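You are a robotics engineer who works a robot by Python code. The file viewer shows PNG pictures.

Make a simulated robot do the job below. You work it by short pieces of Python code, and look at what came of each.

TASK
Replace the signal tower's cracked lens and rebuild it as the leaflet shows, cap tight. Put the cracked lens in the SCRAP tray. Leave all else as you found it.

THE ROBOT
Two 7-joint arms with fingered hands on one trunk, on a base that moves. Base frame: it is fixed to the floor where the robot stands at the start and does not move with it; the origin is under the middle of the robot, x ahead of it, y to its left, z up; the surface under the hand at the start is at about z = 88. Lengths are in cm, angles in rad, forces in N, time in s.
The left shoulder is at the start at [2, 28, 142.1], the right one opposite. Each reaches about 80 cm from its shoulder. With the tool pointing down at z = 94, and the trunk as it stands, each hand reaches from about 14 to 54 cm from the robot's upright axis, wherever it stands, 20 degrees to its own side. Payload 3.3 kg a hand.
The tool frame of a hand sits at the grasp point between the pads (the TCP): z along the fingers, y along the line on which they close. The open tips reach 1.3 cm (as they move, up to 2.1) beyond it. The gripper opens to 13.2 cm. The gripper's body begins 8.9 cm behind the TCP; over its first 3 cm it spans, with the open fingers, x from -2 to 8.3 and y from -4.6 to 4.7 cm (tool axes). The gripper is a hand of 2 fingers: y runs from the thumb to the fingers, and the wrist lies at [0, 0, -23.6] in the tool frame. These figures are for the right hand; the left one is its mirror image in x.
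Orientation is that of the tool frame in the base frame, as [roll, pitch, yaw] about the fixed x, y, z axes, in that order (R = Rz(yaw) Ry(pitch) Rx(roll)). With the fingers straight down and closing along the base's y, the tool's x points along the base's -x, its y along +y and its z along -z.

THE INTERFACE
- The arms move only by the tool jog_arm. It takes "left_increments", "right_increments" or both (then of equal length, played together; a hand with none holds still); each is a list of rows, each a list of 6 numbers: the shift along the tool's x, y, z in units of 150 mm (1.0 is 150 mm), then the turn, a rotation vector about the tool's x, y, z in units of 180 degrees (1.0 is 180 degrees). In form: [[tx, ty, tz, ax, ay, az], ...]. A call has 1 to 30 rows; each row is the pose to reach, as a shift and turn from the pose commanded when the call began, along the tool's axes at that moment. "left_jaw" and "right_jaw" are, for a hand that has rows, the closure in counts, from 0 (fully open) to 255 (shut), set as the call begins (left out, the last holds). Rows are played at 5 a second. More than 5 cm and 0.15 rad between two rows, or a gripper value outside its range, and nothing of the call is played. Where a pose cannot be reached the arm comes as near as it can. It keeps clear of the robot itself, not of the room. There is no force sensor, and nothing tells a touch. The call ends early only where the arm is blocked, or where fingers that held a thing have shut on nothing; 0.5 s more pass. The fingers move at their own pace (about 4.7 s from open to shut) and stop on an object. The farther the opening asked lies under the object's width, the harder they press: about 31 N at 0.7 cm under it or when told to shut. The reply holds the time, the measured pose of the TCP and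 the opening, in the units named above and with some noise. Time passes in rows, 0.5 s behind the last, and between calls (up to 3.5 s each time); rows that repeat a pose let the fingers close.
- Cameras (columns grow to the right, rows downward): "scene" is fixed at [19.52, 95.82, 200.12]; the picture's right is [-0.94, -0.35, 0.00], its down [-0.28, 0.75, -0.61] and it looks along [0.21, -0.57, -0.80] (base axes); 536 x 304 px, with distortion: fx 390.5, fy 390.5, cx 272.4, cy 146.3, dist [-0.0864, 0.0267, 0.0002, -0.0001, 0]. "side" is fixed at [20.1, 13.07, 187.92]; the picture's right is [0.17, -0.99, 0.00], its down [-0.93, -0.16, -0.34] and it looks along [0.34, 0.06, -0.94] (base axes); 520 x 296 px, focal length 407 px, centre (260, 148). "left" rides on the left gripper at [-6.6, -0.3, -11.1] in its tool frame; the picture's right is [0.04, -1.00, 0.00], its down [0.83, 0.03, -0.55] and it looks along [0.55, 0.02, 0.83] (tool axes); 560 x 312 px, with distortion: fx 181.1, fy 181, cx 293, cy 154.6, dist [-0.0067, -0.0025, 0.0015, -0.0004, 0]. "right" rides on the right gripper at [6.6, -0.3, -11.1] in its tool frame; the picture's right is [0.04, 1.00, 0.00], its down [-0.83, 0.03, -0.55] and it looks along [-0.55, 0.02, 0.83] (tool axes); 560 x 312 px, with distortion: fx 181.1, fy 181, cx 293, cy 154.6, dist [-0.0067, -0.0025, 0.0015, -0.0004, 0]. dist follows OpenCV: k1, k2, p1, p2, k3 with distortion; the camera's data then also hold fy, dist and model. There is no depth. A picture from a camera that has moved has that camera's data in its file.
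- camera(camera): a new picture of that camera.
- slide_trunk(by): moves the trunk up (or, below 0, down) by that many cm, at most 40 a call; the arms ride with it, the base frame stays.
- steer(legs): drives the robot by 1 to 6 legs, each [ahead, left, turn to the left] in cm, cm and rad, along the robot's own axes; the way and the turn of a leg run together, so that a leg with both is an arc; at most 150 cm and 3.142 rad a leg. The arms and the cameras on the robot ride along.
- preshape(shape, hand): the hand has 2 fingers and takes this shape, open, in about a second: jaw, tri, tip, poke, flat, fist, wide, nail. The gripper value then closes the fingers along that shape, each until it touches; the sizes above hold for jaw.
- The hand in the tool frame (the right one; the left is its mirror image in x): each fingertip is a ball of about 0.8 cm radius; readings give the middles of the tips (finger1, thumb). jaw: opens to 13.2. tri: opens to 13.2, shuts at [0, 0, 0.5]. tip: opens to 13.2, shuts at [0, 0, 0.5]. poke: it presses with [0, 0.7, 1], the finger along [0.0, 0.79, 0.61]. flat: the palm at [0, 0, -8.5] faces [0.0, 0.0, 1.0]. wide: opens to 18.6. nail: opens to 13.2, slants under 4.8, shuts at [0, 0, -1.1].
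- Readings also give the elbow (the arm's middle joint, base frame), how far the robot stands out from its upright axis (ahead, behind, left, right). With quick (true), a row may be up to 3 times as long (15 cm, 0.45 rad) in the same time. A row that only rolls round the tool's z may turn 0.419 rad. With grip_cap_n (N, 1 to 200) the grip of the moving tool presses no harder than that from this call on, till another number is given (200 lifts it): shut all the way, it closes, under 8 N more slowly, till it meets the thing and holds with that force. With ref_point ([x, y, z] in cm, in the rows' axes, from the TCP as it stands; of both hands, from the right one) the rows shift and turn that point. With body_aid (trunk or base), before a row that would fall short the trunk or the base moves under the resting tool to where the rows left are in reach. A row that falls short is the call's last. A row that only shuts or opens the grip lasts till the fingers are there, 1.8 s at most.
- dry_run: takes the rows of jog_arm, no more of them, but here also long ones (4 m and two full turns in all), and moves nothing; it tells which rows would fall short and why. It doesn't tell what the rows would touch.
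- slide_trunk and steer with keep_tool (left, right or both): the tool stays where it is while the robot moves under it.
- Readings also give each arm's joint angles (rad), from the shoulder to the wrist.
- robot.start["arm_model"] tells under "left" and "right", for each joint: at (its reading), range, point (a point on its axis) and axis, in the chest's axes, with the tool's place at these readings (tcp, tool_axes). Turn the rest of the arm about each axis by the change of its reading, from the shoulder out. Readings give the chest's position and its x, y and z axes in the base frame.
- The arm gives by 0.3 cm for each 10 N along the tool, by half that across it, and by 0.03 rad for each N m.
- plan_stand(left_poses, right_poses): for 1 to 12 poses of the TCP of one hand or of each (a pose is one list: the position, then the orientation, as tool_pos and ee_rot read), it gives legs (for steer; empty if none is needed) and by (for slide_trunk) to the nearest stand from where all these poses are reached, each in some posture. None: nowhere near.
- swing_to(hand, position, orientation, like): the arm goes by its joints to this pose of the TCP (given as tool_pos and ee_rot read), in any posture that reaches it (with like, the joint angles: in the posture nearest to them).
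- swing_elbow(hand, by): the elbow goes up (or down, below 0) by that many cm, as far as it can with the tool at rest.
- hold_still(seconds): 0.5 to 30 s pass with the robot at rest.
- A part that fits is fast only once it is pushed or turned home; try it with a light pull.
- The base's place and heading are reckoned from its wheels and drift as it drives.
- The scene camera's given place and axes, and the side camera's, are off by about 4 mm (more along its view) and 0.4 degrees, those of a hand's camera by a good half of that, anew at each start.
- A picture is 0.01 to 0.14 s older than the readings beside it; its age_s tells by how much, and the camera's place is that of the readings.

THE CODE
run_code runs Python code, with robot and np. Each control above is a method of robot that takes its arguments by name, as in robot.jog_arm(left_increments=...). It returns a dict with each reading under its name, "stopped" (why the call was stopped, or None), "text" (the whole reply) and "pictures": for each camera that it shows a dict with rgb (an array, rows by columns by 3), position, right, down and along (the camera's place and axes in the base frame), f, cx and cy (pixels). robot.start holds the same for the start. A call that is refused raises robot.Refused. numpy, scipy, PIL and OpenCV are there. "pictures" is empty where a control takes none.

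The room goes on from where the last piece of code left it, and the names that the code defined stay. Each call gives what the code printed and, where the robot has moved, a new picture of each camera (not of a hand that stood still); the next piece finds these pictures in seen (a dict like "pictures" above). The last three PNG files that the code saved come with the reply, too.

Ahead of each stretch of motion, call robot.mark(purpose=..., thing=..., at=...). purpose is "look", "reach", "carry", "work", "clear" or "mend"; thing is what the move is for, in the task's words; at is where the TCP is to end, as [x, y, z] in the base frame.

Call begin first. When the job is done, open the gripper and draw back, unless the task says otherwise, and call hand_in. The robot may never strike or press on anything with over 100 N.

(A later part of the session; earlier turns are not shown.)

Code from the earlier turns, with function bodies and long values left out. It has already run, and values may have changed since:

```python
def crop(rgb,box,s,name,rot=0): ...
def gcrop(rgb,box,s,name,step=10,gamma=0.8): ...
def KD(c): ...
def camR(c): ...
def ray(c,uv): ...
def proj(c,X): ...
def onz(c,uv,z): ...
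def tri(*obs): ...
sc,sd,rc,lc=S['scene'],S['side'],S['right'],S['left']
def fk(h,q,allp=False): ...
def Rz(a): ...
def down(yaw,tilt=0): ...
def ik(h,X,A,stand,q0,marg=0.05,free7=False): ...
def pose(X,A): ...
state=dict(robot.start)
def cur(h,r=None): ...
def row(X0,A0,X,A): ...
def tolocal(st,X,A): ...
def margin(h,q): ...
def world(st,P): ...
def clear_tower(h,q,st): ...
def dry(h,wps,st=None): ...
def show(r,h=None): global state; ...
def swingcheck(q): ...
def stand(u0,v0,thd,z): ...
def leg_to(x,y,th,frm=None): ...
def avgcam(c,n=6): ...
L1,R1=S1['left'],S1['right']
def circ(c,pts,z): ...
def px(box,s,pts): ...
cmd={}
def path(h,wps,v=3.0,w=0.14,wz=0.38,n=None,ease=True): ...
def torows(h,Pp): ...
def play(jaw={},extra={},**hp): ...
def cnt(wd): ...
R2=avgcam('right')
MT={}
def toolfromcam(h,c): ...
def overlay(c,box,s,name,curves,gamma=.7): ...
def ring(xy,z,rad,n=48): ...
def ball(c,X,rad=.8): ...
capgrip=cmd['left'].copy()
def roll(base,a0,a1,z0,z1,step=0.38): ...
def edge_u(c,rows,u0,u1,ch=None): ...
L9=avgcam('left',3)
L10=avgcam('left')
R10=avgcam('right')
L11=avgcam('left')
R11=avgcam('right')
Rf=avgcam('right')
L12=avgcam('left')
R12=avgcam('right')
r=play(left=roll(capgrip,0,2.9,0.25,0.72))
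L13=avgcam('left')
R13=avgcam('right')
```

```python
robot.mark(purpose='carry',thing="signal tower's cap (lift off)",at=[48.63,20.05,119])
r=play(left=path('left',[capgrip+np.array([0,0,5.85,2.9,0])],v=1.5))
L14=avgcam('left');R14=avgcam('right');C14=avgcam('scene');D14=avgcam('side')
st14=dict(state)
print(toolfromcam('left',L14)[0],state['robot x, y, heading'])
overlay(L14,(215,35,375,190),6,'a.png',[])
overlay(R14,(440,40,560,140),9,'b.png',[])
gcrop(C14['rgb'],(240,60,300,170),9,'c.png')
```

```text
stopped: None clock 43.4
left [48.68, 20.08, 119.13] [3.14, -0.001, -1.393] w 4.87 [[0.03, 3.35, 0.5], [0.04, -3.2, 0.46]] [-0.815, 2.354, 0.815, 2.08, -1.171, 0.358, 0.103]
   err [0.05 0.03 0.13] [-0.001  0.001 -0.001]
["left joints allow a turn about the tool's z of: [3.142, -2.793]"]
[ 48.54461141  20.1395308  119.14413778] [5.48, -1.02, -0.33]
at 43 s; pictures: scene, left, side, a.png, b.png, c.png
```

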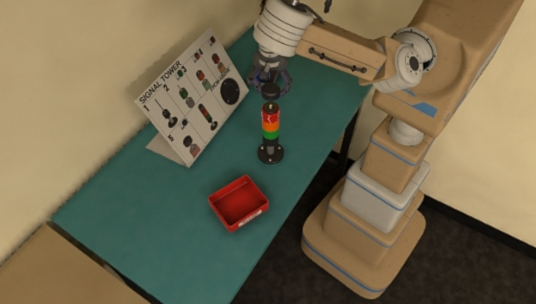

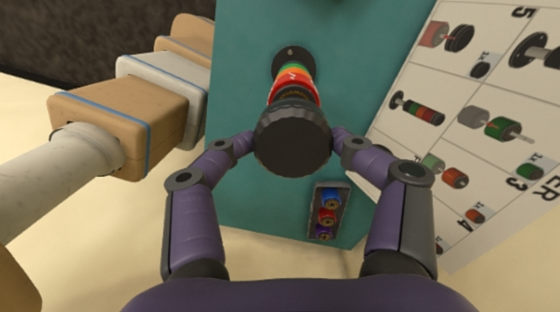

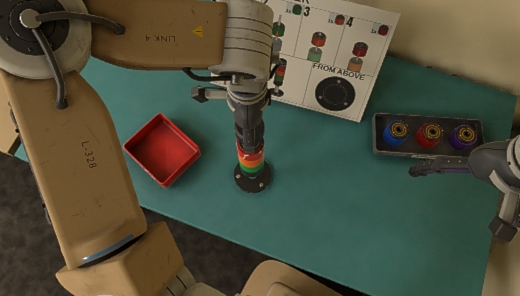

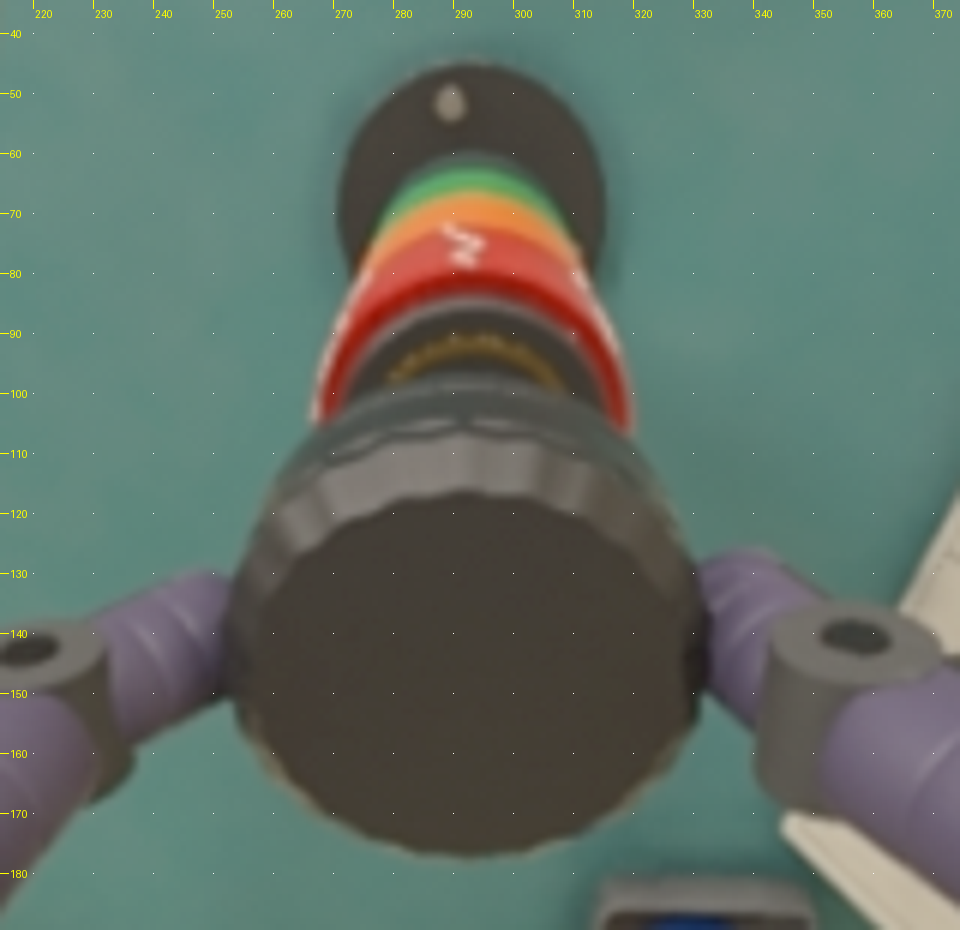

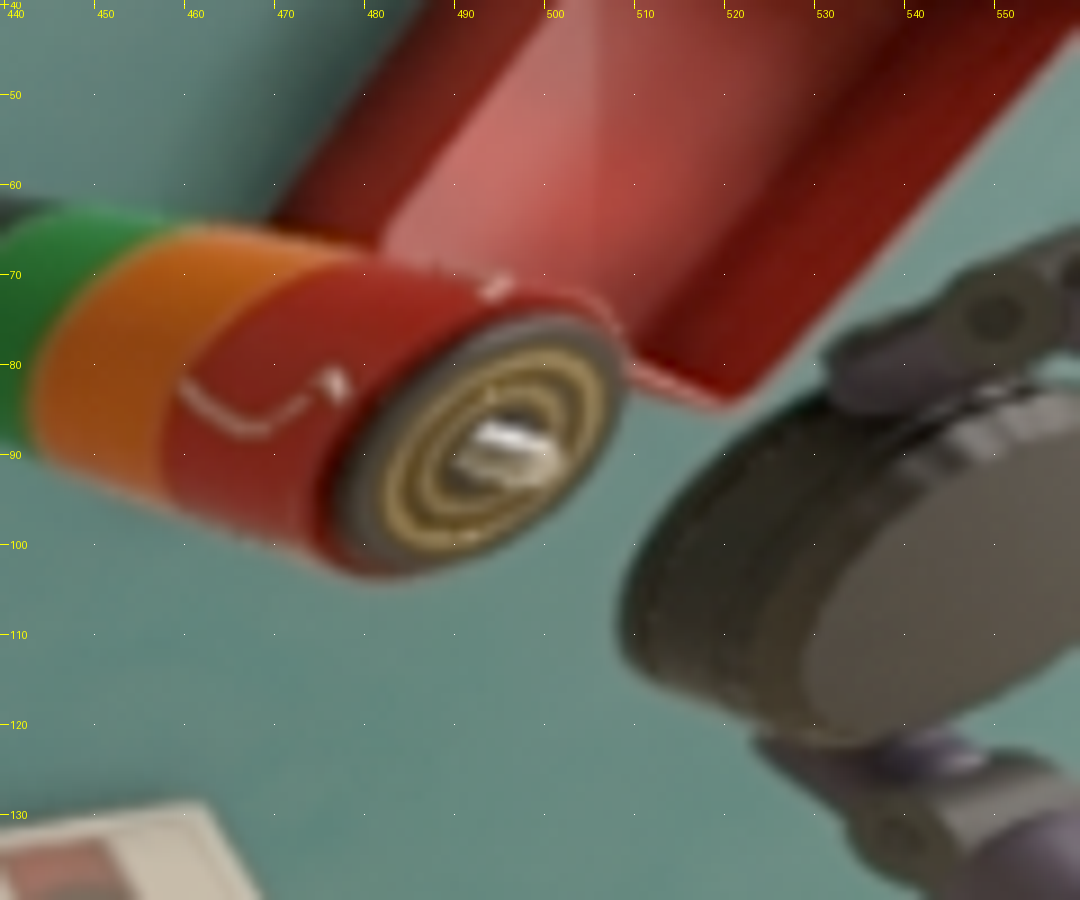

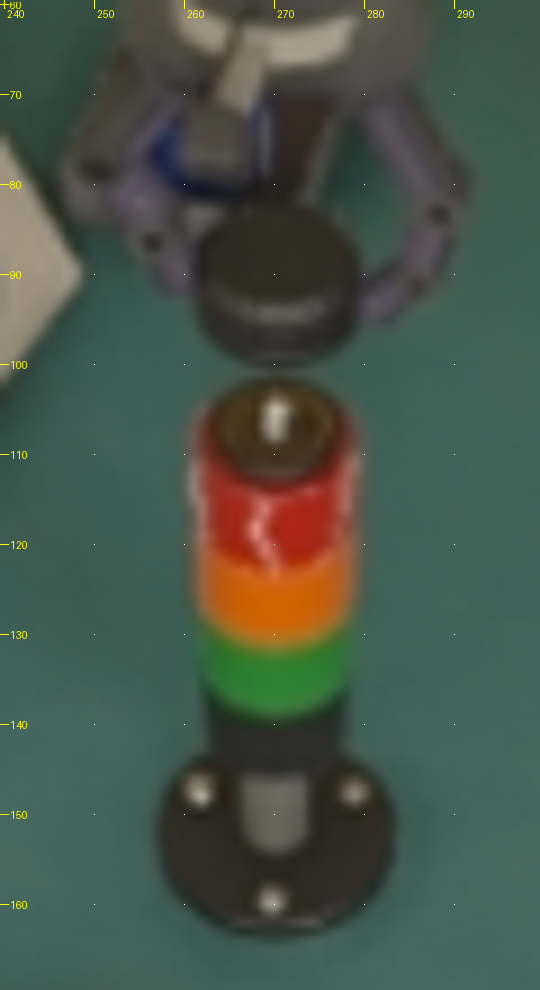

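```python
T=np.array([48.64,20.07])
print('spare red top', onz(R2,(287.2,161.4),93), onz(rc,(224.5,163),93), tri((R2,(287.2,161.4)),(L14,(326.5,221))), tri((R2,(287.2,161.4)),(rc,(224.5,163))))
print('blue, purple', onz(R2,(310.5,153.8),93),onz(R2,(265.1,168.8),93))
print('spare tray', [onz(R2,p,91).round(1) for p in [(320,132.5),(328.5,157.5),(260,178),(246.3,158.5)]])
gcrop(L1['rgb'],(160,50,250,130),10,'a.png')
gcrop(L14['rgb'],(295,170,365,250),10,'b.png')
cs=[tri((L1,p),(rc,q)) for p,q in [((235.5,70),(401.5,132)),((232,120),(438,100)),((178,110.5),(463.5,126.5)),((170.5,61.5),(427.5,154.3))]]; print(cs)
```

```text
spare red top [ 66.07449014 -23.14063357  93.        ] [ 66.00978154 -23.36772871  93.        ] (array([ 66.09, -23.19,  92.39]), [0.34, 0.34]) (array([ 65.29, -22.9 ,  94.06]), [0.06, 0.06])
blue, purple [ 65.26597981 -14.71687684  93.        ] [ 66.96246823 -31.61827163  93.        ]
spare tray [array([ 59.4, -10. ,  91. ]), array([69.9, -9.1, 91. ]), array([ 72. , -35.9,  91. ]), array([ 62.2, -37.2,  91. ])]
[(array([52.29, 33.37, 92.18]), [0.67, 0.67]), (array([41.57, 40.63, 92.19]), [0.1, 0.1]), (array([49.43, 53.35, 91.63]), [0.05, 0.05]), (array([60.06, 46.45, 91.86]), [0.1, 0.1])]
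at 43 s; pictures: a.png, b.png
```

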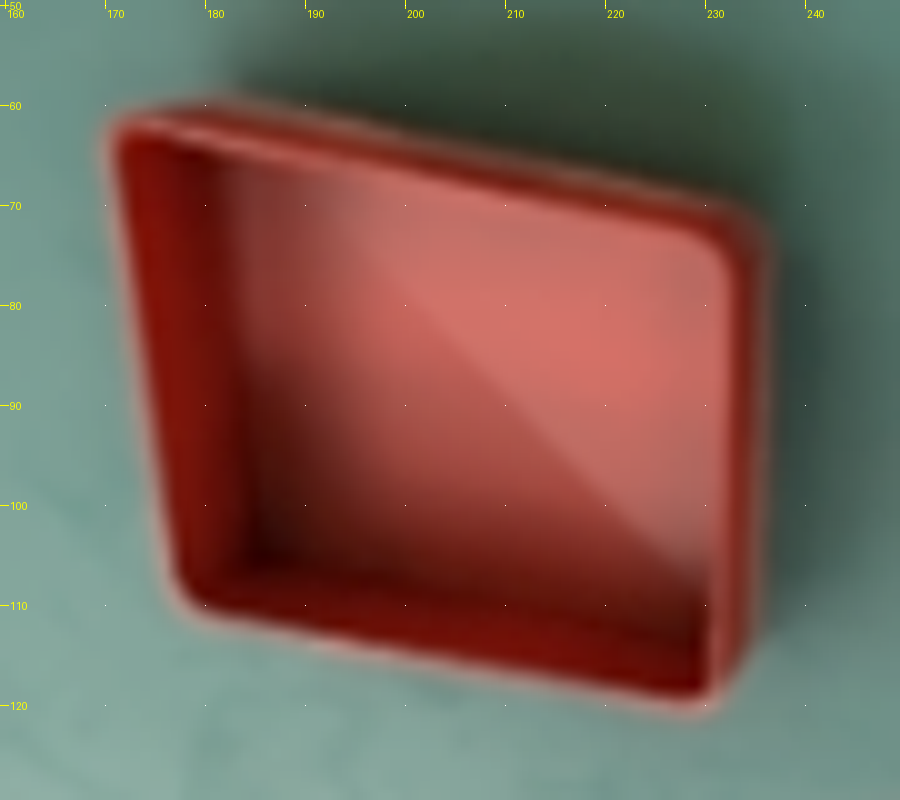

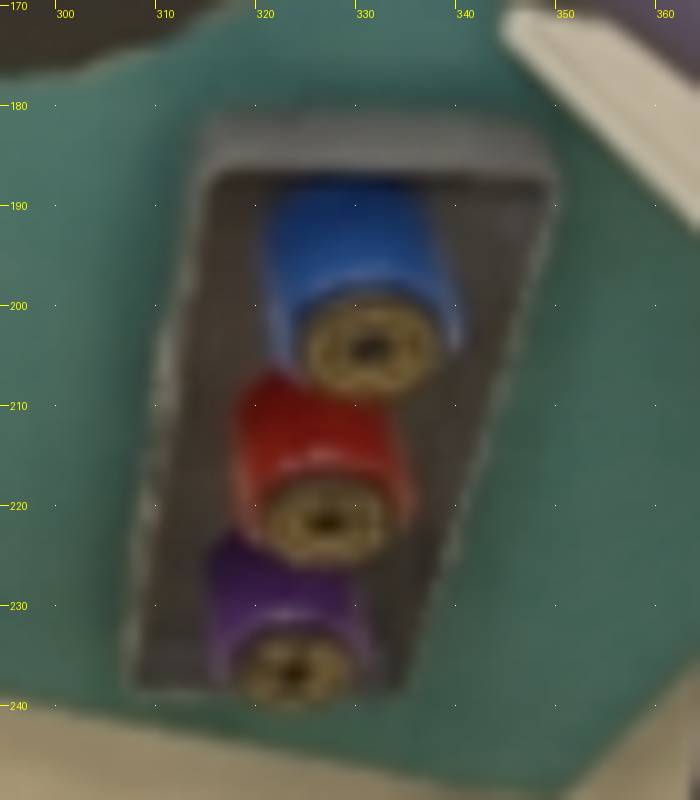

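```python
res=[]
for u0 in (6,8):
 for v0 in (34,37,40):
  for thd in (8,14,20):
   for tl in (30,36):
    st=stand(u0,v0,thd,142); t=np.radians(tl); out=[]
    for X,yw,q0 in [([48.4,19.9,111],.5,[1.8,.45,-2.05,2.3,-.9,-.6,1.1]),([50.4,42.4,91.3],.55,[1.2,-.2,-2.3,1.2,-.45,-.45,.7]),([65.8,-23.1,91.3],-.6,[1.2,.7,-2.2,.8,-.4,-.1,1])]:
        q,e=ik('right',X,down(yw,t),st,np.array(q0),marg=.02); out.append((q,e))
    print(u0,v0,thd,tl,'tower q4 %.2f e%.1f | scrap q2 %.2f q3 %.2f e%.1f cl %.1f | spare q4 %.2f e%.1f'%(out[0][0][3],out[0][1],out[1][0][1],out[1][0][2],out[1][1],clear_tower('right',out[1][0],st),out[2][0][3],out[2][1]))
```

```text
6 34 8 30 tower q4 2.22 e0.0 | scrap q2 -0.38 q3 -1.99 e0.0 cl 14.5 | spare q4 0.20 e0.8
6 34 8 36 tower q4 2.29 e0.0 | scrap q2 -0.38 q3 -2.21 e0.0 cl 14.6 | spare q4 0.29 e0.0
6 34 14 30 tower q4 2.34 e0.0 | scrap q2 -0.34 q3 -2.18 e0.0 cl 15.0 | spare q4 0.60 e0.0
6 34 14 36 tower q4 2.40 e0.0 | scrap q2 -0.30 q3 -2.23 e0.0 cl 14.0 | spare q4 0.76 e0.0
6 34 20 30 tower q4 2.46 e0.0 | scrap q2 -0.24 q3 -2.16 e0.0 cl 14.4 | spare q4 0.88 e0.0
6 34 20 36 tower q4 2.49 e0.2 | scrap q2 -0.20 q3 -2.20 e0.0 cl 13.3 | spare q4 0.98 e0.0
6 37 8 30 tower q4 2.29 e0.0 | scrap q2 -0.34 q3 -2.22 e0.0 cl 15.4 | spare q4 0.20 e1.4
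6 37 8 36 tower q4 2.35 e0.0 | scrap q2 -0.30 q3 -2.27 e0.0 cl 14.4 | spare q4 0.20 e0.4
6 37 14 30 tower q4 2.41 e0.0 | scrap q2 -0.24 q3 -2.19 e0.0 cl 14.6 | spare q4 0.45 e0.0
6 37 14 36 tower q4 2.46 e0.0 | scrap q2 -0.21 q3 -2.24 e0.0 cl 13.6 | spare q4 0.67 e0.0
6 37 20 30 tower q4 2.49 e0.5 | scrap q2 -0.15 q3 -2.17 e0.0 cl 14.1 | spare q4 0.79 e0.0
6 37 20 36 tower q4 2.49 e1.5 | scrap q2 -0.12 q3 -2.22 e0.0 cl 12.9 | spare q4 0.90 e0.0
6 40 8 30 tower q4 2.34 e0.0 | scrap q2 -0.25 q3 -2.23 e0.0 cl 15.0 | spare q4 0.20 e2.1
6 40 8 36 tower q4 2.39 e0.0 | scrap q2 -0.21 q3 -2.29 e0.0 cl 14.0 | spare q4 0.20 e1.2
6 40 14 30 tower q4 2.46 e0.0 | scrap q2 -0.15 q3 -2.22 e0.0 cl 14.4 | spare q4 0.21 e0.2
6 40 14 36 tower q4 2.49 e0.1 | scrap q2 -0.13 q3 -2.28 e0.0 cl 13.2 | spare q4 0.52 e0.0
6 40 20 30 tower q4 2.49 e1.5 | scrap q2 -0.06 q3 -2.20 e0.0 cl 14.0 | spare q4 0.66 e0.0
6 40 20 36 tower q4 2.49 e2.5 | scrap q2 -0.04 q3 -2.26 e0.0 cl 12.6 | spare q4 0.80 e0.0
8 34 8 30 tower q4 2.29 e0.0 | scrap q2 -0.38 q3 -2.01 e0.0 cl 13.9 | spare q4 0.47 e0.0
8 34 8 36 tower q4 2.35 e0.0 | scrap q2 -0.38 q3 -2.20 e0.0 cl 13.9 | spare q4 0.68 e0.0
8 34 14 30 tower q4 2.41 e0.0 | scrap q2 -0.35 q3 -2.17 e0.0 cl 14.5 | spare q4 0.83 e0.0
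8 34 14 36 tower q4 2.46 e0.0 | scrap q2 -0.31 q3 -2.21 e0.0 cl 13.4 | spare q4 0.94 e0.0
8 34 20 30 tower q4 2.49 e0.4 | scrap q2 -0.25 q3 -2.14 e0.0 cl 13.8 | spare q4 1.03 e0.0
8 34 20 36 tower q4 2.49 e1.5 | scrap q2 -0.22 q3 -2.18 e0.0 cl 12.6 | spare q4 1.11 e0.0
8 37 8 30 tower q4 2.36 e0.0 | scrap q2 -0.35 q3 -2.21 e0.0 cl 14.7 | spare q4 0.29 e0.0
8 37 8 36 tower q4 2.42 e0.0 | scrap q2 -0.31 q3 -2.26 e0.0 cl 13.7 | spare q4 0.58 e0.0
8 37 14 30 tower q4 2.48 e0.0 | scrap q2 -0.25 q3 -2.18 e0.0 cl 14.1 | spare q4 0.74 e0.0
8 37 14 36 tower q4 2.49 e0.5 | scrap q2 -0.22 q3 -2.23 e0.0 cl 12.9 | spare q4 0.87 e0.0
8 37 20 30 tower q4 2.49 e1.9 | scrap q2 -0.16 q3 -2.16 e0.0 cl 13.6 | spare q4 0.95 e0.0
8 37 20 36 tower q4 2.49 e2.9 | scrap q2 -0.13 q3 -2.20 e0.0 cl 12.2 | spare q4 1.05 e0.0
8 40 8 30 tower q4 2.41 e0.0 | scrap q2 -0.25 q3 -2.22 e0.0 cl 14.4 | spare q4 0.20 e0.6
8 40 8 36 tower q4 2.46 e0.0 | scrap q2 -0.22 q3 -2.29 e0.0 cl 13.3 | spare q4 0.39 e0.0
8 40 14 30 tower q4 2.49 e0.6 | scrap q2 -0.16 q3 -2.20 e0.0 cl 13.9 | spare q4 0.61 e0.0
8 40 14 36 tower q4 2.49 e1.6 | scrap q2 -0.14 q3 -2.26 e0.0 cl 12.6 | spare q4 0.77 e0.0
8 40 20 30 tower q4 2.49 e3.0 | scrap q2 -0.08 q3 -2.19 e0.0 cl 13.5 | spare q4 0.85 e0.0
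8 40 20 36 tower q4 2.49 e3.9 | scrap q2 -0.05 q3 -2.23 e0.0 cl 12.0 | spare q4 0.96 e0.0
at 43 s; pictures: none, as the robot has not moved
```

```python
def emul(st,W):
    x,y,th=state['robot x, y, heading']; zc=state['chest position'][2]; out=[]
    for w in W:
        Xl=Rz(st[2]).T@(np.array(w[:3])-[st[0],st[1],st[3]]); out.append(np.r_[Rz(th)@Xl+[x,y,zc],w[3]-st[2]+th,w[4]])
    return out
cmd['right']=np.array([38.23,-12.89,132.63,2.814-np.pi,0])
t=0.5
for s in [(7,35,11,132),(7,34,12,132),(8,34,14,142),(7.5,35,13,136)]:
    st=stand(*s); 
    W=[[48.4,19.9,118,.45,t],[48.4,19.9,111,.45,t],[48.4,19.9,119,.45,t],[49.5,32,119,.5,t],[50.4,42.4,112,.55,t],[50.4,42.4,102,.55,t],[50.4,42.4,91.3,.55,t],[50.4,42.4,108,.55,t],[50,32,119,.45,t],[52,18,121,.3,t],[58,-5,116,-.25,t],[65.8,-23.1,102,-.6,t],[65.8,-23.1,91.3,-.6,t],[65.8,-23.1,102,-.6,t],[58,-5,116,-.25,t],[48.4,19.9,119,.45,t],[48.4,19.9,110.5,.45,t]]
    print(s,robot.dry_run(right_increments=torows('right',emul(st,W)))['text'].split('\n')[0])
    for i,q0 in ((1,[1.8,.45,-2.05,2.3,-.9,-.6,1.1]),(6,[1.4,-.2,-2.2,1.2,-.6,-.45,.7]),(12,[1.4,.7,-2.2,.8,-.6,-.1,1])):
        q,e=ik('right',W[i][:3],down(*W[i][3:]),st,np.array(q0),marg=.02); print('   ',q.round(2),round(e,2),round(clear_tower('right',q,st),1))
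```

```text
(7, 35, 11, 132) right hand would fall short: row 5 (row 5: the arm would meet the robot's body; short by 1.1 cm and 0.0 rad; another posture of the arm reaches the last pose; with body_aid the robot looks for a place from which the rows are in reach)
    [ 2.16  0.4  -1.94  2.42 -1.07 -0.23  1.53] 0.0 7.5
    [ 1.42 -0.32 -2.01  1.35 -0.94 -0.51  1.09] 0.0 13.5
    [ 1.5   0.81 -2.21  1.01 -0.64 -0.1   0.95] 0.0 36.2
(7, 34, 12, 132) right hand would fall short: row 5 (row 5: the arm would meet the robot's body; short by 0.9 cm and 0.0 rad; another posture of the arm reaches the last pose; with body_aid the robot looks for a place from which the rows are in reach)
    [ 2.16  0.37 -1.94  2.41 -1.08 -0.23  1.57] 0.0 7.5
    [ 1.41 -0.34 -2.    1.32 -0.95 -0.5   1.09] 0.0 13.5
    [ 1.51  0.83 -2.21  1.06 -0.66 -0.14  0.97] 0.0 36.5
(8, 34, 14, 142) right hand would fall short: row 5, 7 (row 5: the arm would meet the robot's body; short by 5.2 cm and 0.017 rad; another posture of the arm reaches the last pose; with body_aid the robot looks for a place from which the rows are in reach)
    [ 1.86  0.28 -2.12  2.39 -1.07 -0.62  1.61] 0.0 7.5
    [ 1.13 -0.36 -2.16  1.04 -0.7  -0.56  0.87] 0.0 14.7
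    [ 1.19  0.73 -2.2   0.79 -0.42 -0.09  1.01] 0.0 35.9
(7.5, 35, 13, 136) right hand would fall short: row 5 (row 5: the arm would meet the robot's body; short by 5.1 cm and 0.017 rad; another posture of the arm reaches the last pose; with body_aid the robot looks for a place from which the rows are in reach)
    [ 2.06  0.36 -2.03  2.46 -1.07 -0.4   1.61] 0.0 7.5
    [ 1.31 -0.31 -2.06  1.29 -0.86 -0.57  1.03] 0.0 13.7
    [ 1.39  0.83 -2.22  0.98 -0.54 -0.12  0.97] 0.0 36.3
at 43 s; pictures: scene, side
```

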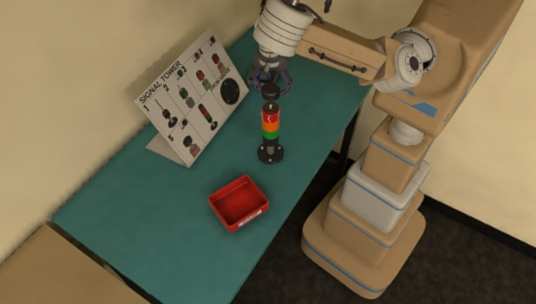

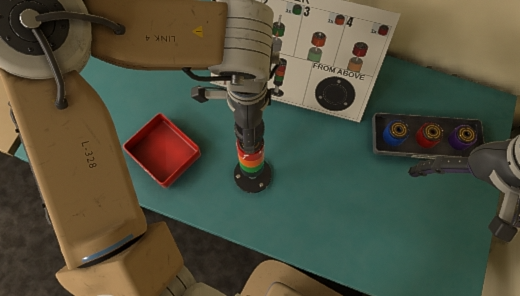

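```python
def route(t,ys,yt=.4):
    return [[48.4,19.9,118,yt,t],[48.4,19.9,111,yt,t],[48.4,19.9,118,yt,t],[49.3,29,118,(yt+ys)/2,t],[50.1,38,113,ys,t],[50.4,42,104,ys,t],[50.4,42.4,97,ys,t],[50.4,42.4,91.3,ys,t],[50.4,42,104,ys,t],[50.1,37,114,ys-.05,t],[51,26,119,.45,t],[54,12,119,.1,t],[59,-5,113,-.25,t],[65.8,-23.1,101,-.6,t],[65.8,-23.1,91.3,-.6,t],[65.8,-23.1,101,-.6,t],[58,-5,116,-.25,t],[48.4,19.9,119,yt,t],[48.4,19.9,110.5,yt,t]]
for s in [(7,35,11,132),(7,37,11,132),(7,38,10,130),(6,38,12,130),(6,39,12,130)]:
  for ys in (.55,.7):
    st=stand(*s); W=route(.5,ys)
    print(s,ys,robot.dry_run(right_increments=torows('right',emul(st,W)))['text'].split('\n')[0][:130])
  for i,q0 in ((1,[1.8,.45,-2.05,2.3,-.9,-.6,1.1]),(7,[1.4,-.2,-2.2,1.2,-.6,-.45,.7]),(14,[1.4,.7,-2.2,.8,-.6,-.1,1])):
        q,e=ik('right',W[i][:3],down(*W[i][3:]),st,np.array(q0),marg=.02); print('   ',q.round(2),round(e,2),round(clear_tower('right',q,st),1))
```

```text
(7, 35, 11, 132) 0.55 right hand would fall short: row 6 (row 6: the arm would meet the robot's body; short by 1.1 cm and 0.0 rad; another posture of th
(7, 35, 11, 132) 0.7 every row is in reach
    [ 2.17  0.37 -1.94  2.42 -1.09 -0.23  1.62] 0.0 7.5
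    [ 1.45 -0.27 -2.05  1.41 -0.82 -0.45  0.93] 0.0 12.7
    [ 1.5   0.81 -2.21  1.01 -0.64 -0.1   0.95] 0.0 36.2
(7, 37, 11, 132) 0.55 every row is in reach
(7, 37, 11, 132) 0.7 every row is in reach
    [ 2.18  0.44 -1.97  2.47 -1.08 -0.24  1.59] 0.0 7.5
    [ 1.47 -0.21 -2.06  1.51 -0.82 -0.49  0.95] 0.0 12.7
    [ 1.49  0.83 -2.22  0.96 -0.62 -0.06  0.91] 0.0 35.6
(7, 38, 10, 130) 0.55 every row is in reach
(7, 38, 10, 130) 0.7 every row is in reach
    [ 2.24  0.49 -1.93  2.47 -1.08 -0.16  1.54] 0.0 7.5
    [ 1.53 -0.19 -2.04  1.58 -0.85 -0.47  0.99] 0.0 12.6
    [ 1.54  0.83 -2.22  0.95 -0.65 -0.03  0.88] 0.0 35.3
(6, 38, 12, 130) 0.55 every row is in reach
(6, 38, 12, 130) 0.7 every row is in reach
    [ 2.24  0.53 -1.95  2.47 -1.09 -0.15  1.53] 0.0 7.5
    [ 1.54 -0.15 -2.04  1.59 -0.84 -0.47  0.99] 0.0 12.6
    [ 1.54  0.86 -2.23  0.94 -0.65 -0.02  0.88] 0.0 35.1
(6, 39, 12, 130) 0.55 every row is in reach
(6, 39, 12, 130) 0.7 every row is in reach
    [ 2.25  0.57 -1.96  2.49 -1.09 -0.15  1.51] 0.0 7.5
    [ 1.54 -0.12 -2.05  1.64 -0.83 -0.49  1.  ] 0.0 12.7
    [ 1.53  0.87 -2.23  0.91 -0.64  0.    0.86] 0.0 34.7
at 43 s; pictures: scene, side
```

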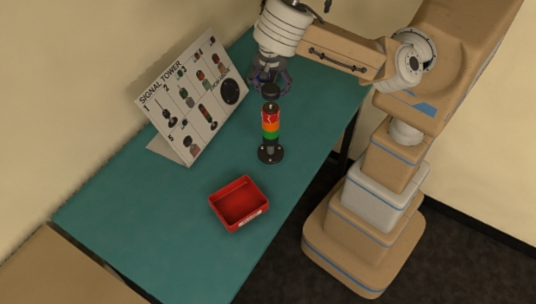

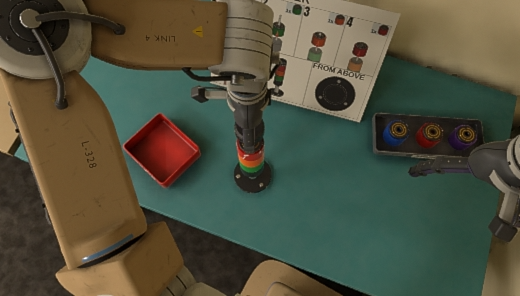

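```python
base1=np.array([5.485,-1.025,-0.331]); cmdL1=cmd['left'].copy(); cmdR1=cmd['right'].copy()
st2=stand(6.5,37,10,132)
lg=leg_to(*st2[:3],base1); print(lg)
robot.mark(purpose='reach',thing='cracked lens',at=[48,34,132.6])
r=robot.steer(legs=[lg]); show(r); print(r['robot x, y, heading'],r['chest position'],r['chest axes'])
```

```text
[1.5040881343862416, 37.10400923586905, 0.31703736598404536]
stopped: None clock 46.0
left [47.97, 68.12, 119.21] [3.139, 0.001, -1.076] w 4.87 [[0.03, 3.35, 0.5], [0.04, -3.2, 0.46]] [-0.817, 2.361, 0.819, 2.08, -1.171, 0.36, 0.108]
right [48.05, 33.62, 132.74] [-3.141, -0.001, 3.127] w 13.2 [[-0.02, 7.38, 0.53], [-0.01, -7.48, 0.48]] [2.32, -0.204, -1.787, 1.258, -1.463, 0.808, 1.424]
[13.26, 35.17, -0.014] [13.8, 35.19, 142.13] [[0.9999, -0.0134, -0.004], [0.0134, 0.9999, -0.0005], [0.004, 0.0005, 1.0]]
at 46 s; pictures: scene, right, left, side
```

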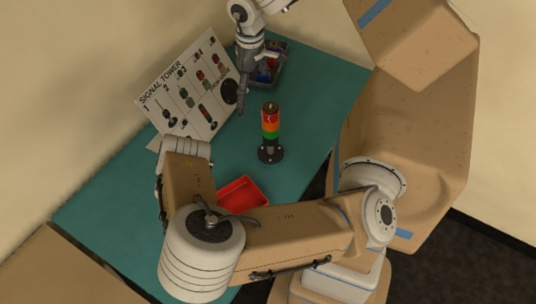

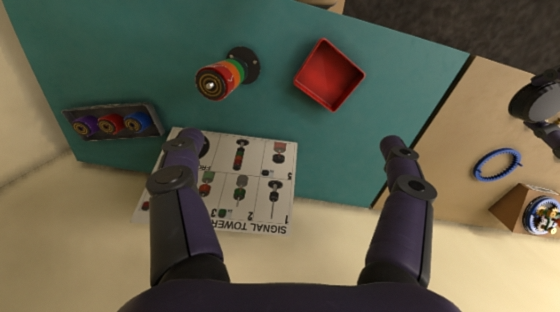

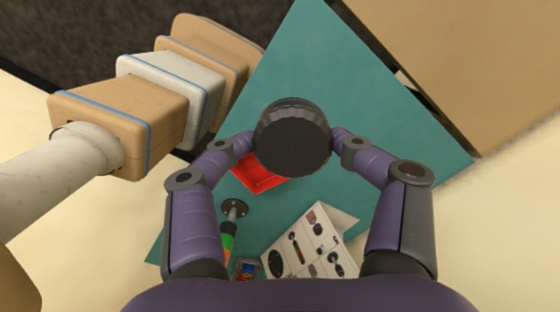

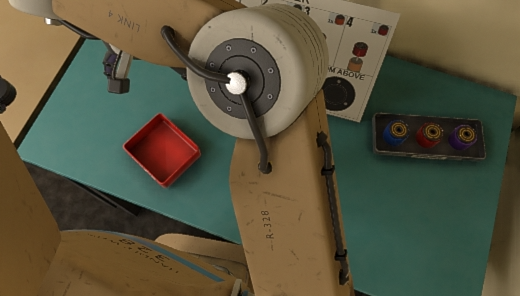

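```python
R20=avgcam('right'); D20=avgcam('side'); C20=avgcam('scene')
robot.mark(purpose='reach',thing='cracked lens',at=[48,33.6,122.7])
r=robot.slide_trunk(by=-10); show(r); print(r['robot x, y, heading'],r['chest position'],r['chest axes'])
R21=avgcam('right')
print(toolfromcam('right',R20)[0],toolfromcam('right',R21))
overlay(R20,(185,30,375,120),6,'a.png',[ring(T,111.7,2.7),ring(T,107.5,2.7),ring(T,88.6,4.75)])
u,v=proj(R21,[*T,106])[0].astype(int)
overlay(R21,(u-70,v-50,u+80,v+60),8,'b.png',[ring(T,111.7,2.7),ring(T,107.5,2.7),ring(T,88.6,4.75)]); print(u-70,v-50)
```

```text
stopped: None clock 47.8
left [47.93, 68.22, 109.1] [3.139, -0.001, -1.076] w 4.87 [[0.03, 3.35, 0.5], [0.04, -3.2, 0.46]] [-0.632, 2.527, 0.473, 2.107, -0.845, 0.414, 0.166]
right [48.07, 33.86, 122.62] [-3.14, -0.001, 3.127] w 13.2 [[-0.02, 7.38, 0.53], [-0.01, -7.48, 0.48]] [2.328, -0.209, -1.792, 1.257, -1.457, 0.813, 1.428]
[13.26, 35.12, -0.014] [13.87, 35.3, 132.12] [[0.9999, -0.0138, -0.0079], [0.0138, 0.9999, -0.0017], [0.0079, 0.0016, 1.0]]
[ 48.08229298  33.58591346 132.69139435] (array([ 48.06207022,  33.8953583 , 122.726951  ]), array([[-0.99987857,  0.01545418, -0.00200254],
       [ 0.01545287,  0.99988038,  0.00066547],
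       [ 0.00201259,  0.00063445, -0.99999777]]))
131 39
at 48 s; pictures: scene, right, left, side, a.png, b.png
```

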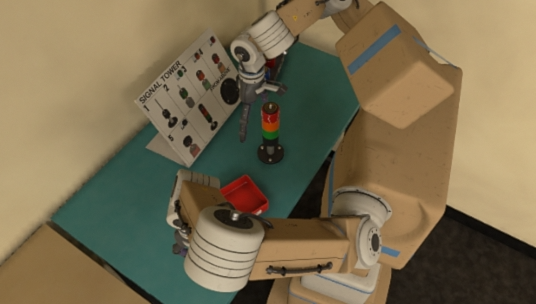

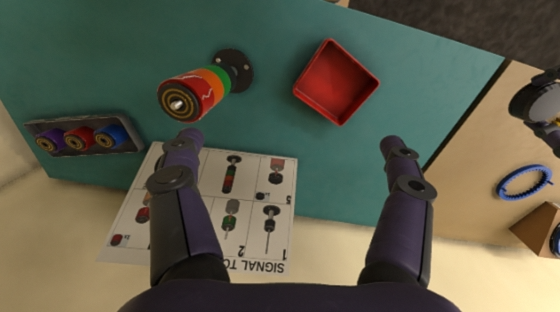

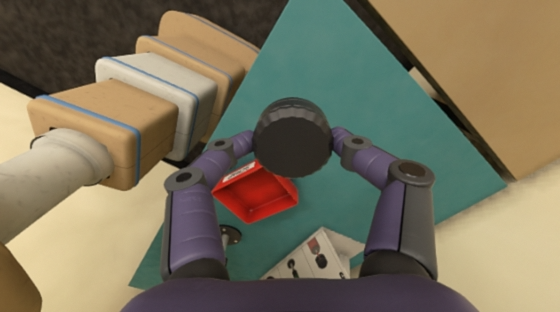

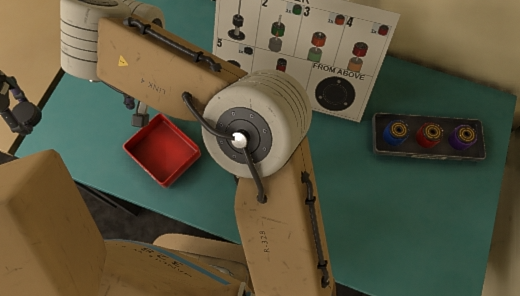

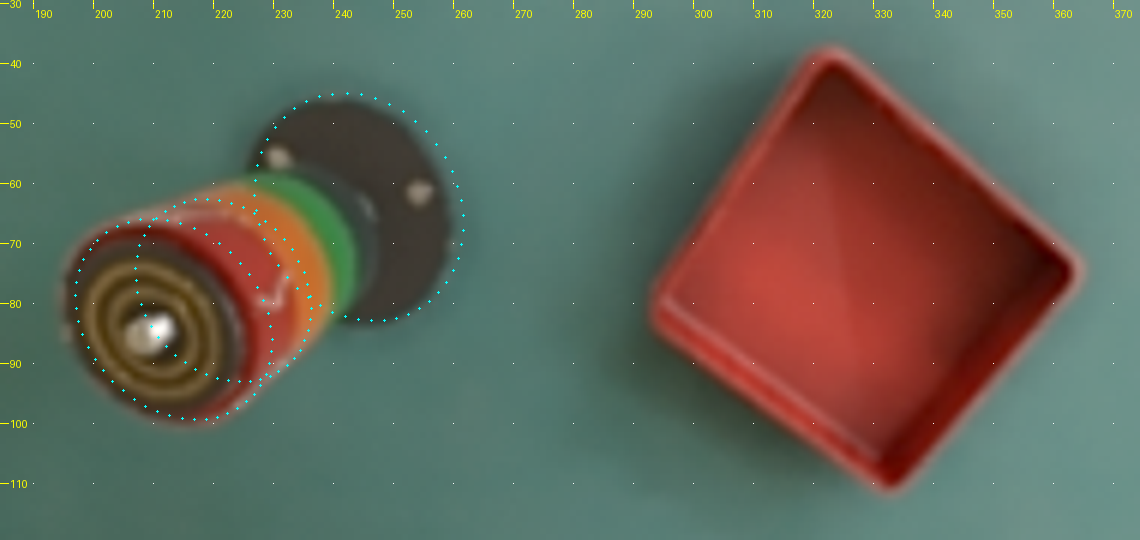

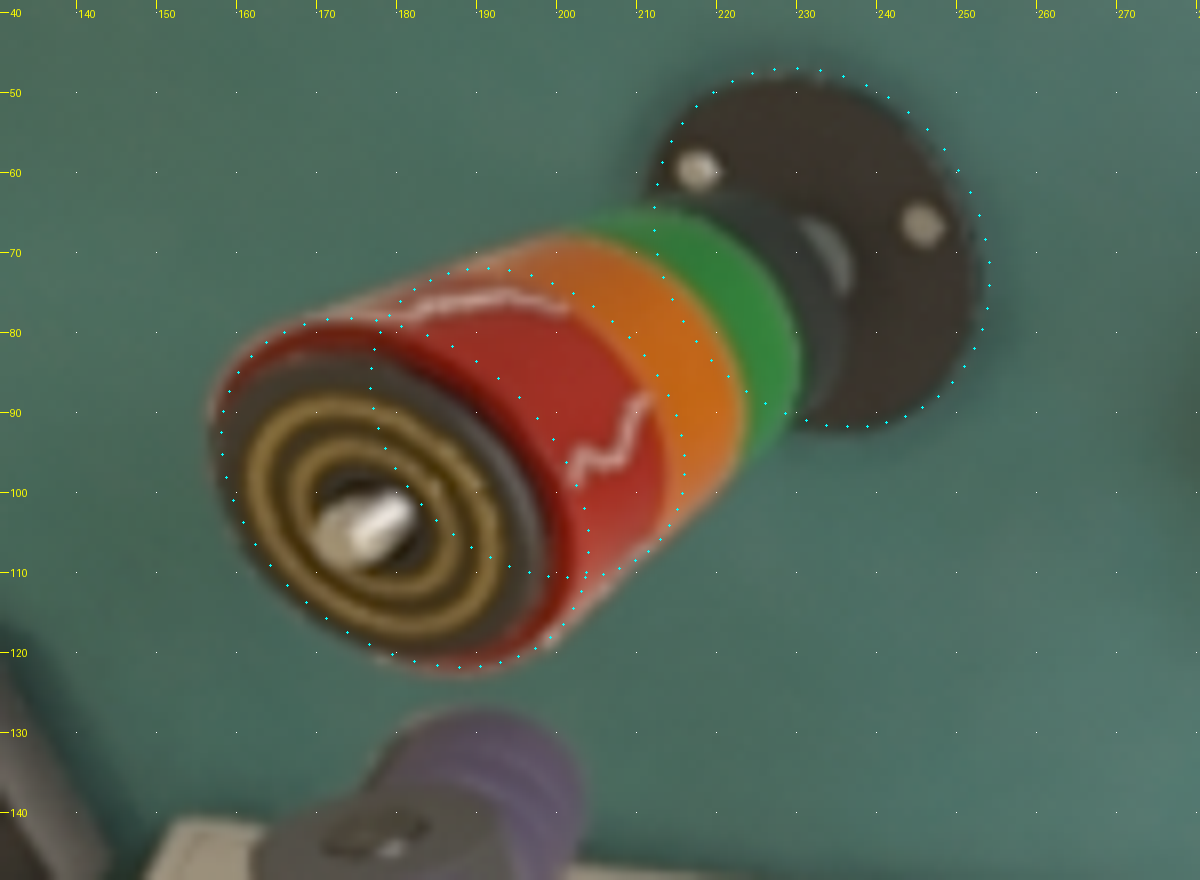

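```python
L21=avgcam('left'); crop(L21['rgb'],(205,150,305,230),8,'c.png',180)
rim=px((131,39),8,[(208,410),(235,355),(300,322),(370,322),(460,365),(535,445),(572,530),(560,615),(520,660),(460,675)])
for z in (111.4,111.7,112): print(z,circ(R21,rim,z))
scr=[tri((R20,p),(R21,q)) for p,q in [((323,37.3),(329.5,38.5)),((365,74.5),(380,82.5)),((333,111.5),(339,125.5)),((293,80.5),(292.5,91))]]; print(scr)
print([onz(R20,p,92).round(1) for p in [(323,37.3),(365,74.5),(333,111.5),(293,80.5)]])
cmd['right']=np.array([48.06,33.85,122.68,-0.015,0])
TL=0.47;YT=0.45
def gp(P,yaw,back=0,tilt=None):
    tilt=TL if tilt is None else tilt
    return np.r_[np.array(P,float)-(0.45+back)*down(yaw,tilt)[:,2],yaw,tilt]
T2=np.array([48.68,19.88])
g=gp([*T2,110.3],YT); pre=gp([*T2,110.3],YT,5)
Pp=path('right',[[46.5,23,120.5,.33,.35],pre],v=2.5,w=.11)
print(len(Pp),robot.dry_run(right_increments=torows('right',list(Pp)+[g]))['text'])
robot.mark(purpose='reach',thing='cracked lens',at=g[:3].round(1).tolist())
r=play(right=Pp,jaw={'right':cnt(7.6)})
R22=avgcam('right'); print(toolfromcam('right',R22)[0]-cmd['right'][:3])
overlay(R22,(205,70,385,200),7,'a.png',[ring(T2,111.7,2.7),ring(T2,107.5,2.7),ring(T2,103.3,2.7)])
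```

```text
111.4 (array([48.834, 19.588,  2.789]), np.float64(0.058))
111.7 (array([48.736, 19.776,  2.752]), np.float64(0.057))
112 (array([48.637, 19.964,  2.714]), np.float64(0.056))
[(array([41.64, 39.49, 99.32]), [0.06, 0.06]), (array([49.14, 51.75, 94.5 ]), [0.06, 0.06]), (array([60.02, 45.61, 92.08]), [0.03, 0.03]), (array([50.65, 33.64, 97.25]), [0.1, 0.1])]
[array([41.6, 40.5, 92. ]), array([49.6, 52.7, 92. ]), array([60. , 45.7, 92. ]), array([51.7, 33.6, 92. ])]
9 every row is in reach
right fingertips at the last pose, as now bent (base frame): [[45.3, 26.4, 110.3], [51.8, 13.1, 110.3]]
stopped: None clock 50.0
right [46.38, 18.81, 115.1] [-3.141, 0.472, -2.694] w 7.69 [[0.03, 4.57, 0.49], [0.06, -4.61, 0.51]] [2.487, 0.49, -2.086, 2.522, -0.883, -0.037, 1.513]
   err [-0.08  0.   -0.06] [ 0.    -0.002 -0.003]
["right joints allow a turn about the tool's z of: [1.396, -4.363]"]
[-0.11535063  0.11458551  0.03409248]
at 50 s; pictures: scene, right, side, c.png, a.png
```

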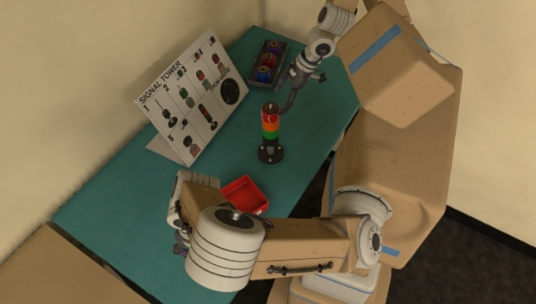

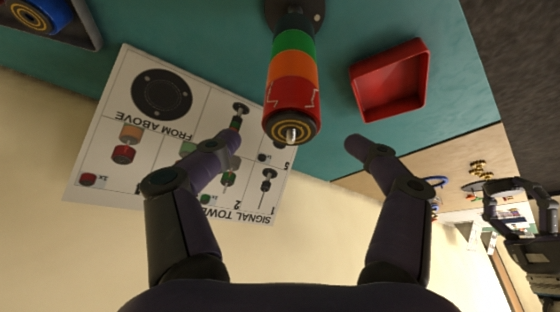

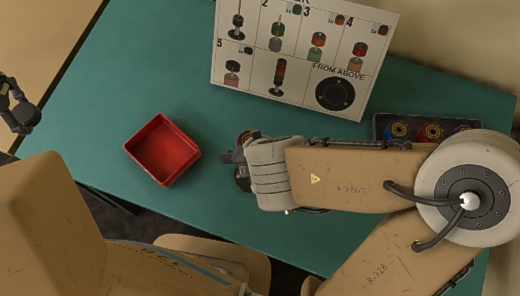

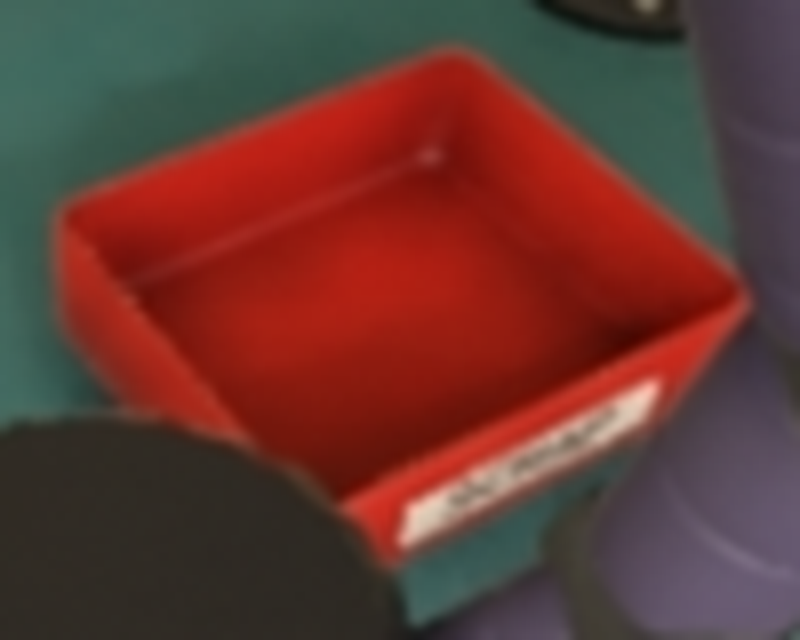

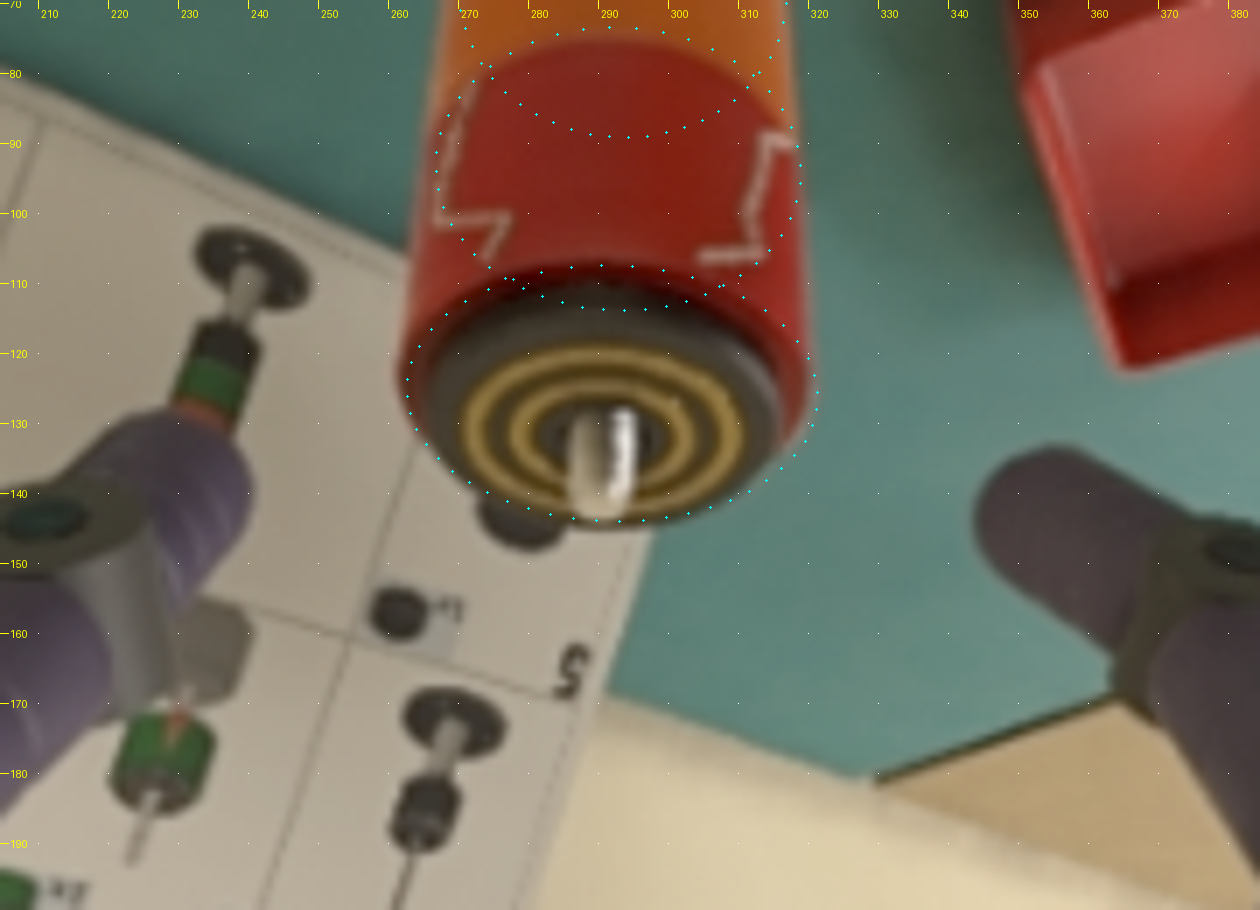

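```python
def camat(h,c,p,mix=1.0):
    A=down(p[3],p[4]); c=dict(c); M=MT[h][1]@A.T
    c['position']=mix*(p[:3]+A@MT[h][0])+(1-mix)*c['position']
    for i,k in enumerate(('right','down','along')): c[k]=mix*M[i]+(1-mix)*c[k]
    return c
Rc22=camat('right',R22,cmd['right'])
rim22=px((205,70),7,[(398,375),(420,322),(500,277),(605,260),(710,280),(790,330),(816,390),(800,440),(412,430)])
bot22=px((205,70),7,[(480,75),(545,45),(610,37),(680,50),(740,80),(785,125)])
for z in (111.5,111.7,111.9): print(z,circ(R22,rim22,z),circ(Rc22,rim22,z),circ(Rc22,bot22,z-4))
X,A=toolfromcam('right',R22)
overlay(R22,(205,0,385,170),6,'a.png',[ball(R22,X+A@np.array(t)) for t in state['right_fingertips']]+[ring((48.7,19.8),z,2.7) for z in (111.7,107.7,103.7,99.7)])
```

```text
111.5 (array([48.886, 19.892,  2.781]), np.float64(0.046)) (array([48.958, 19.749,  2.77 ]), np.float64(0.044)) (array([49.132, 19.79 ,  2.89 ]), np.float64(0.015))
111.7 (array([48.654, 19.779,  2.728]), np.float64(0.045)) (array([48.727, 19.636,  2.718]), np.float64(0.043)) (array([48.962, 19.707,  2.851]), np.float64(0.014))
111.9 (array([48.423, 19.665,  2.676]), np.float64(0.044)) (array([48.497, 19.522,  2.666]), np.float64(0.042)) (array([48.792, 19.624,  2.811]), np.float64(0.014))
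at 50 s; pictures: a.png
```

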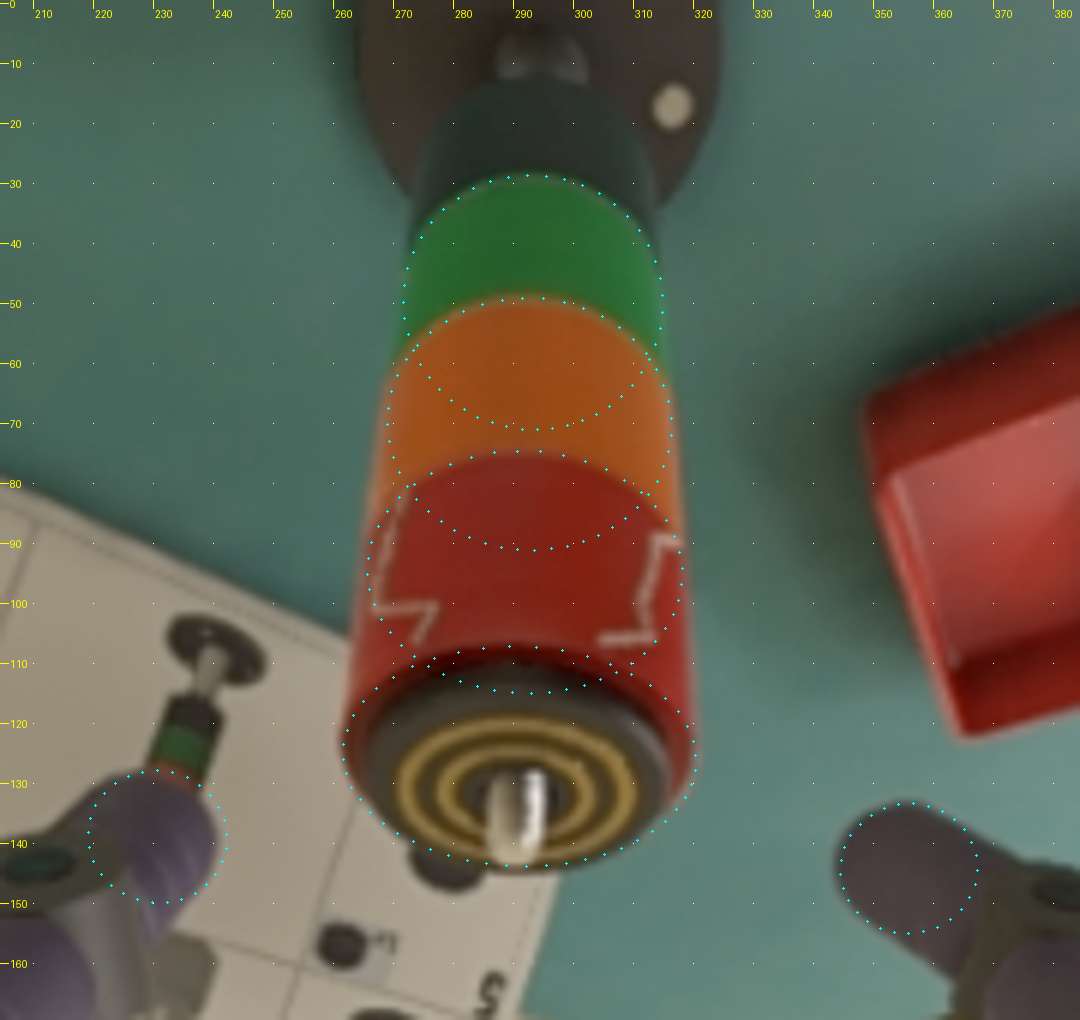

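```python
T2=np.array([48.70,19.72])
g=gp([*T2,110.4],YT); gT=g.copy()
robot.mark(purpose='reach',thing='cracked lens',at=g[:3].round(1).tolist())
r=play(right=path('right',[g],v=1.6))
R23a=avgcam('right',4)
r=play(right=[g],jaw={'right':cnt(4.2)})
R23=avgcam('right'); print(toolfromcam('right',R23)[0]-g[:3])
Rc=camat('right',R23,g)
overlay(Rc,(205,0,385,220),5,'a.png',[ring(T2,z,2.7) for z in (111.7,107.7,103.7,99.7)])
overlay(camat('right',R23a,g),(205,0,385,220),5,'b.png',[ring(T2,z,2.7) for z in (111.7,107.7,103.7,99.7)])
```

```text
stopped: None clock 51.8
right [48.28, 19.58, 110.93] [3.14, 0.47, -2.693] w 7.69 [[0.03, 4.57, 0.49], [0.06, -4.61, 0.51]] [2.314, 0.426, -2.135, 2.449, -0.88, -0.197, 1.457]
   err [-0.24 -0.05  0.13] [ 0.001  0.001 -0.001]
["right joints allow a turn about the tool's z of: [1.571, -4.363]"]
stopped: None clock 52.9
right [48.29, 19.56, 110.9] [3.14, 0.47, -2.695] w 4.94 [[-0.03, 3.14, 0.51], [0.02, -3.32, 0.41]] [2.314, 0.426, -2.136, 2.447, -0.878, -0.197, 1.457]
   err [-0.23 -0.07  0.1 ] [ 0.001  0.001 -0.003]
["right joints allow a turn about the tool's z of: [1.571, -4.363]"]
[-0.14243057  0.03805403  0.10540518]
at 53 s; pictures: scene, right, side, a.png, b.png
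```

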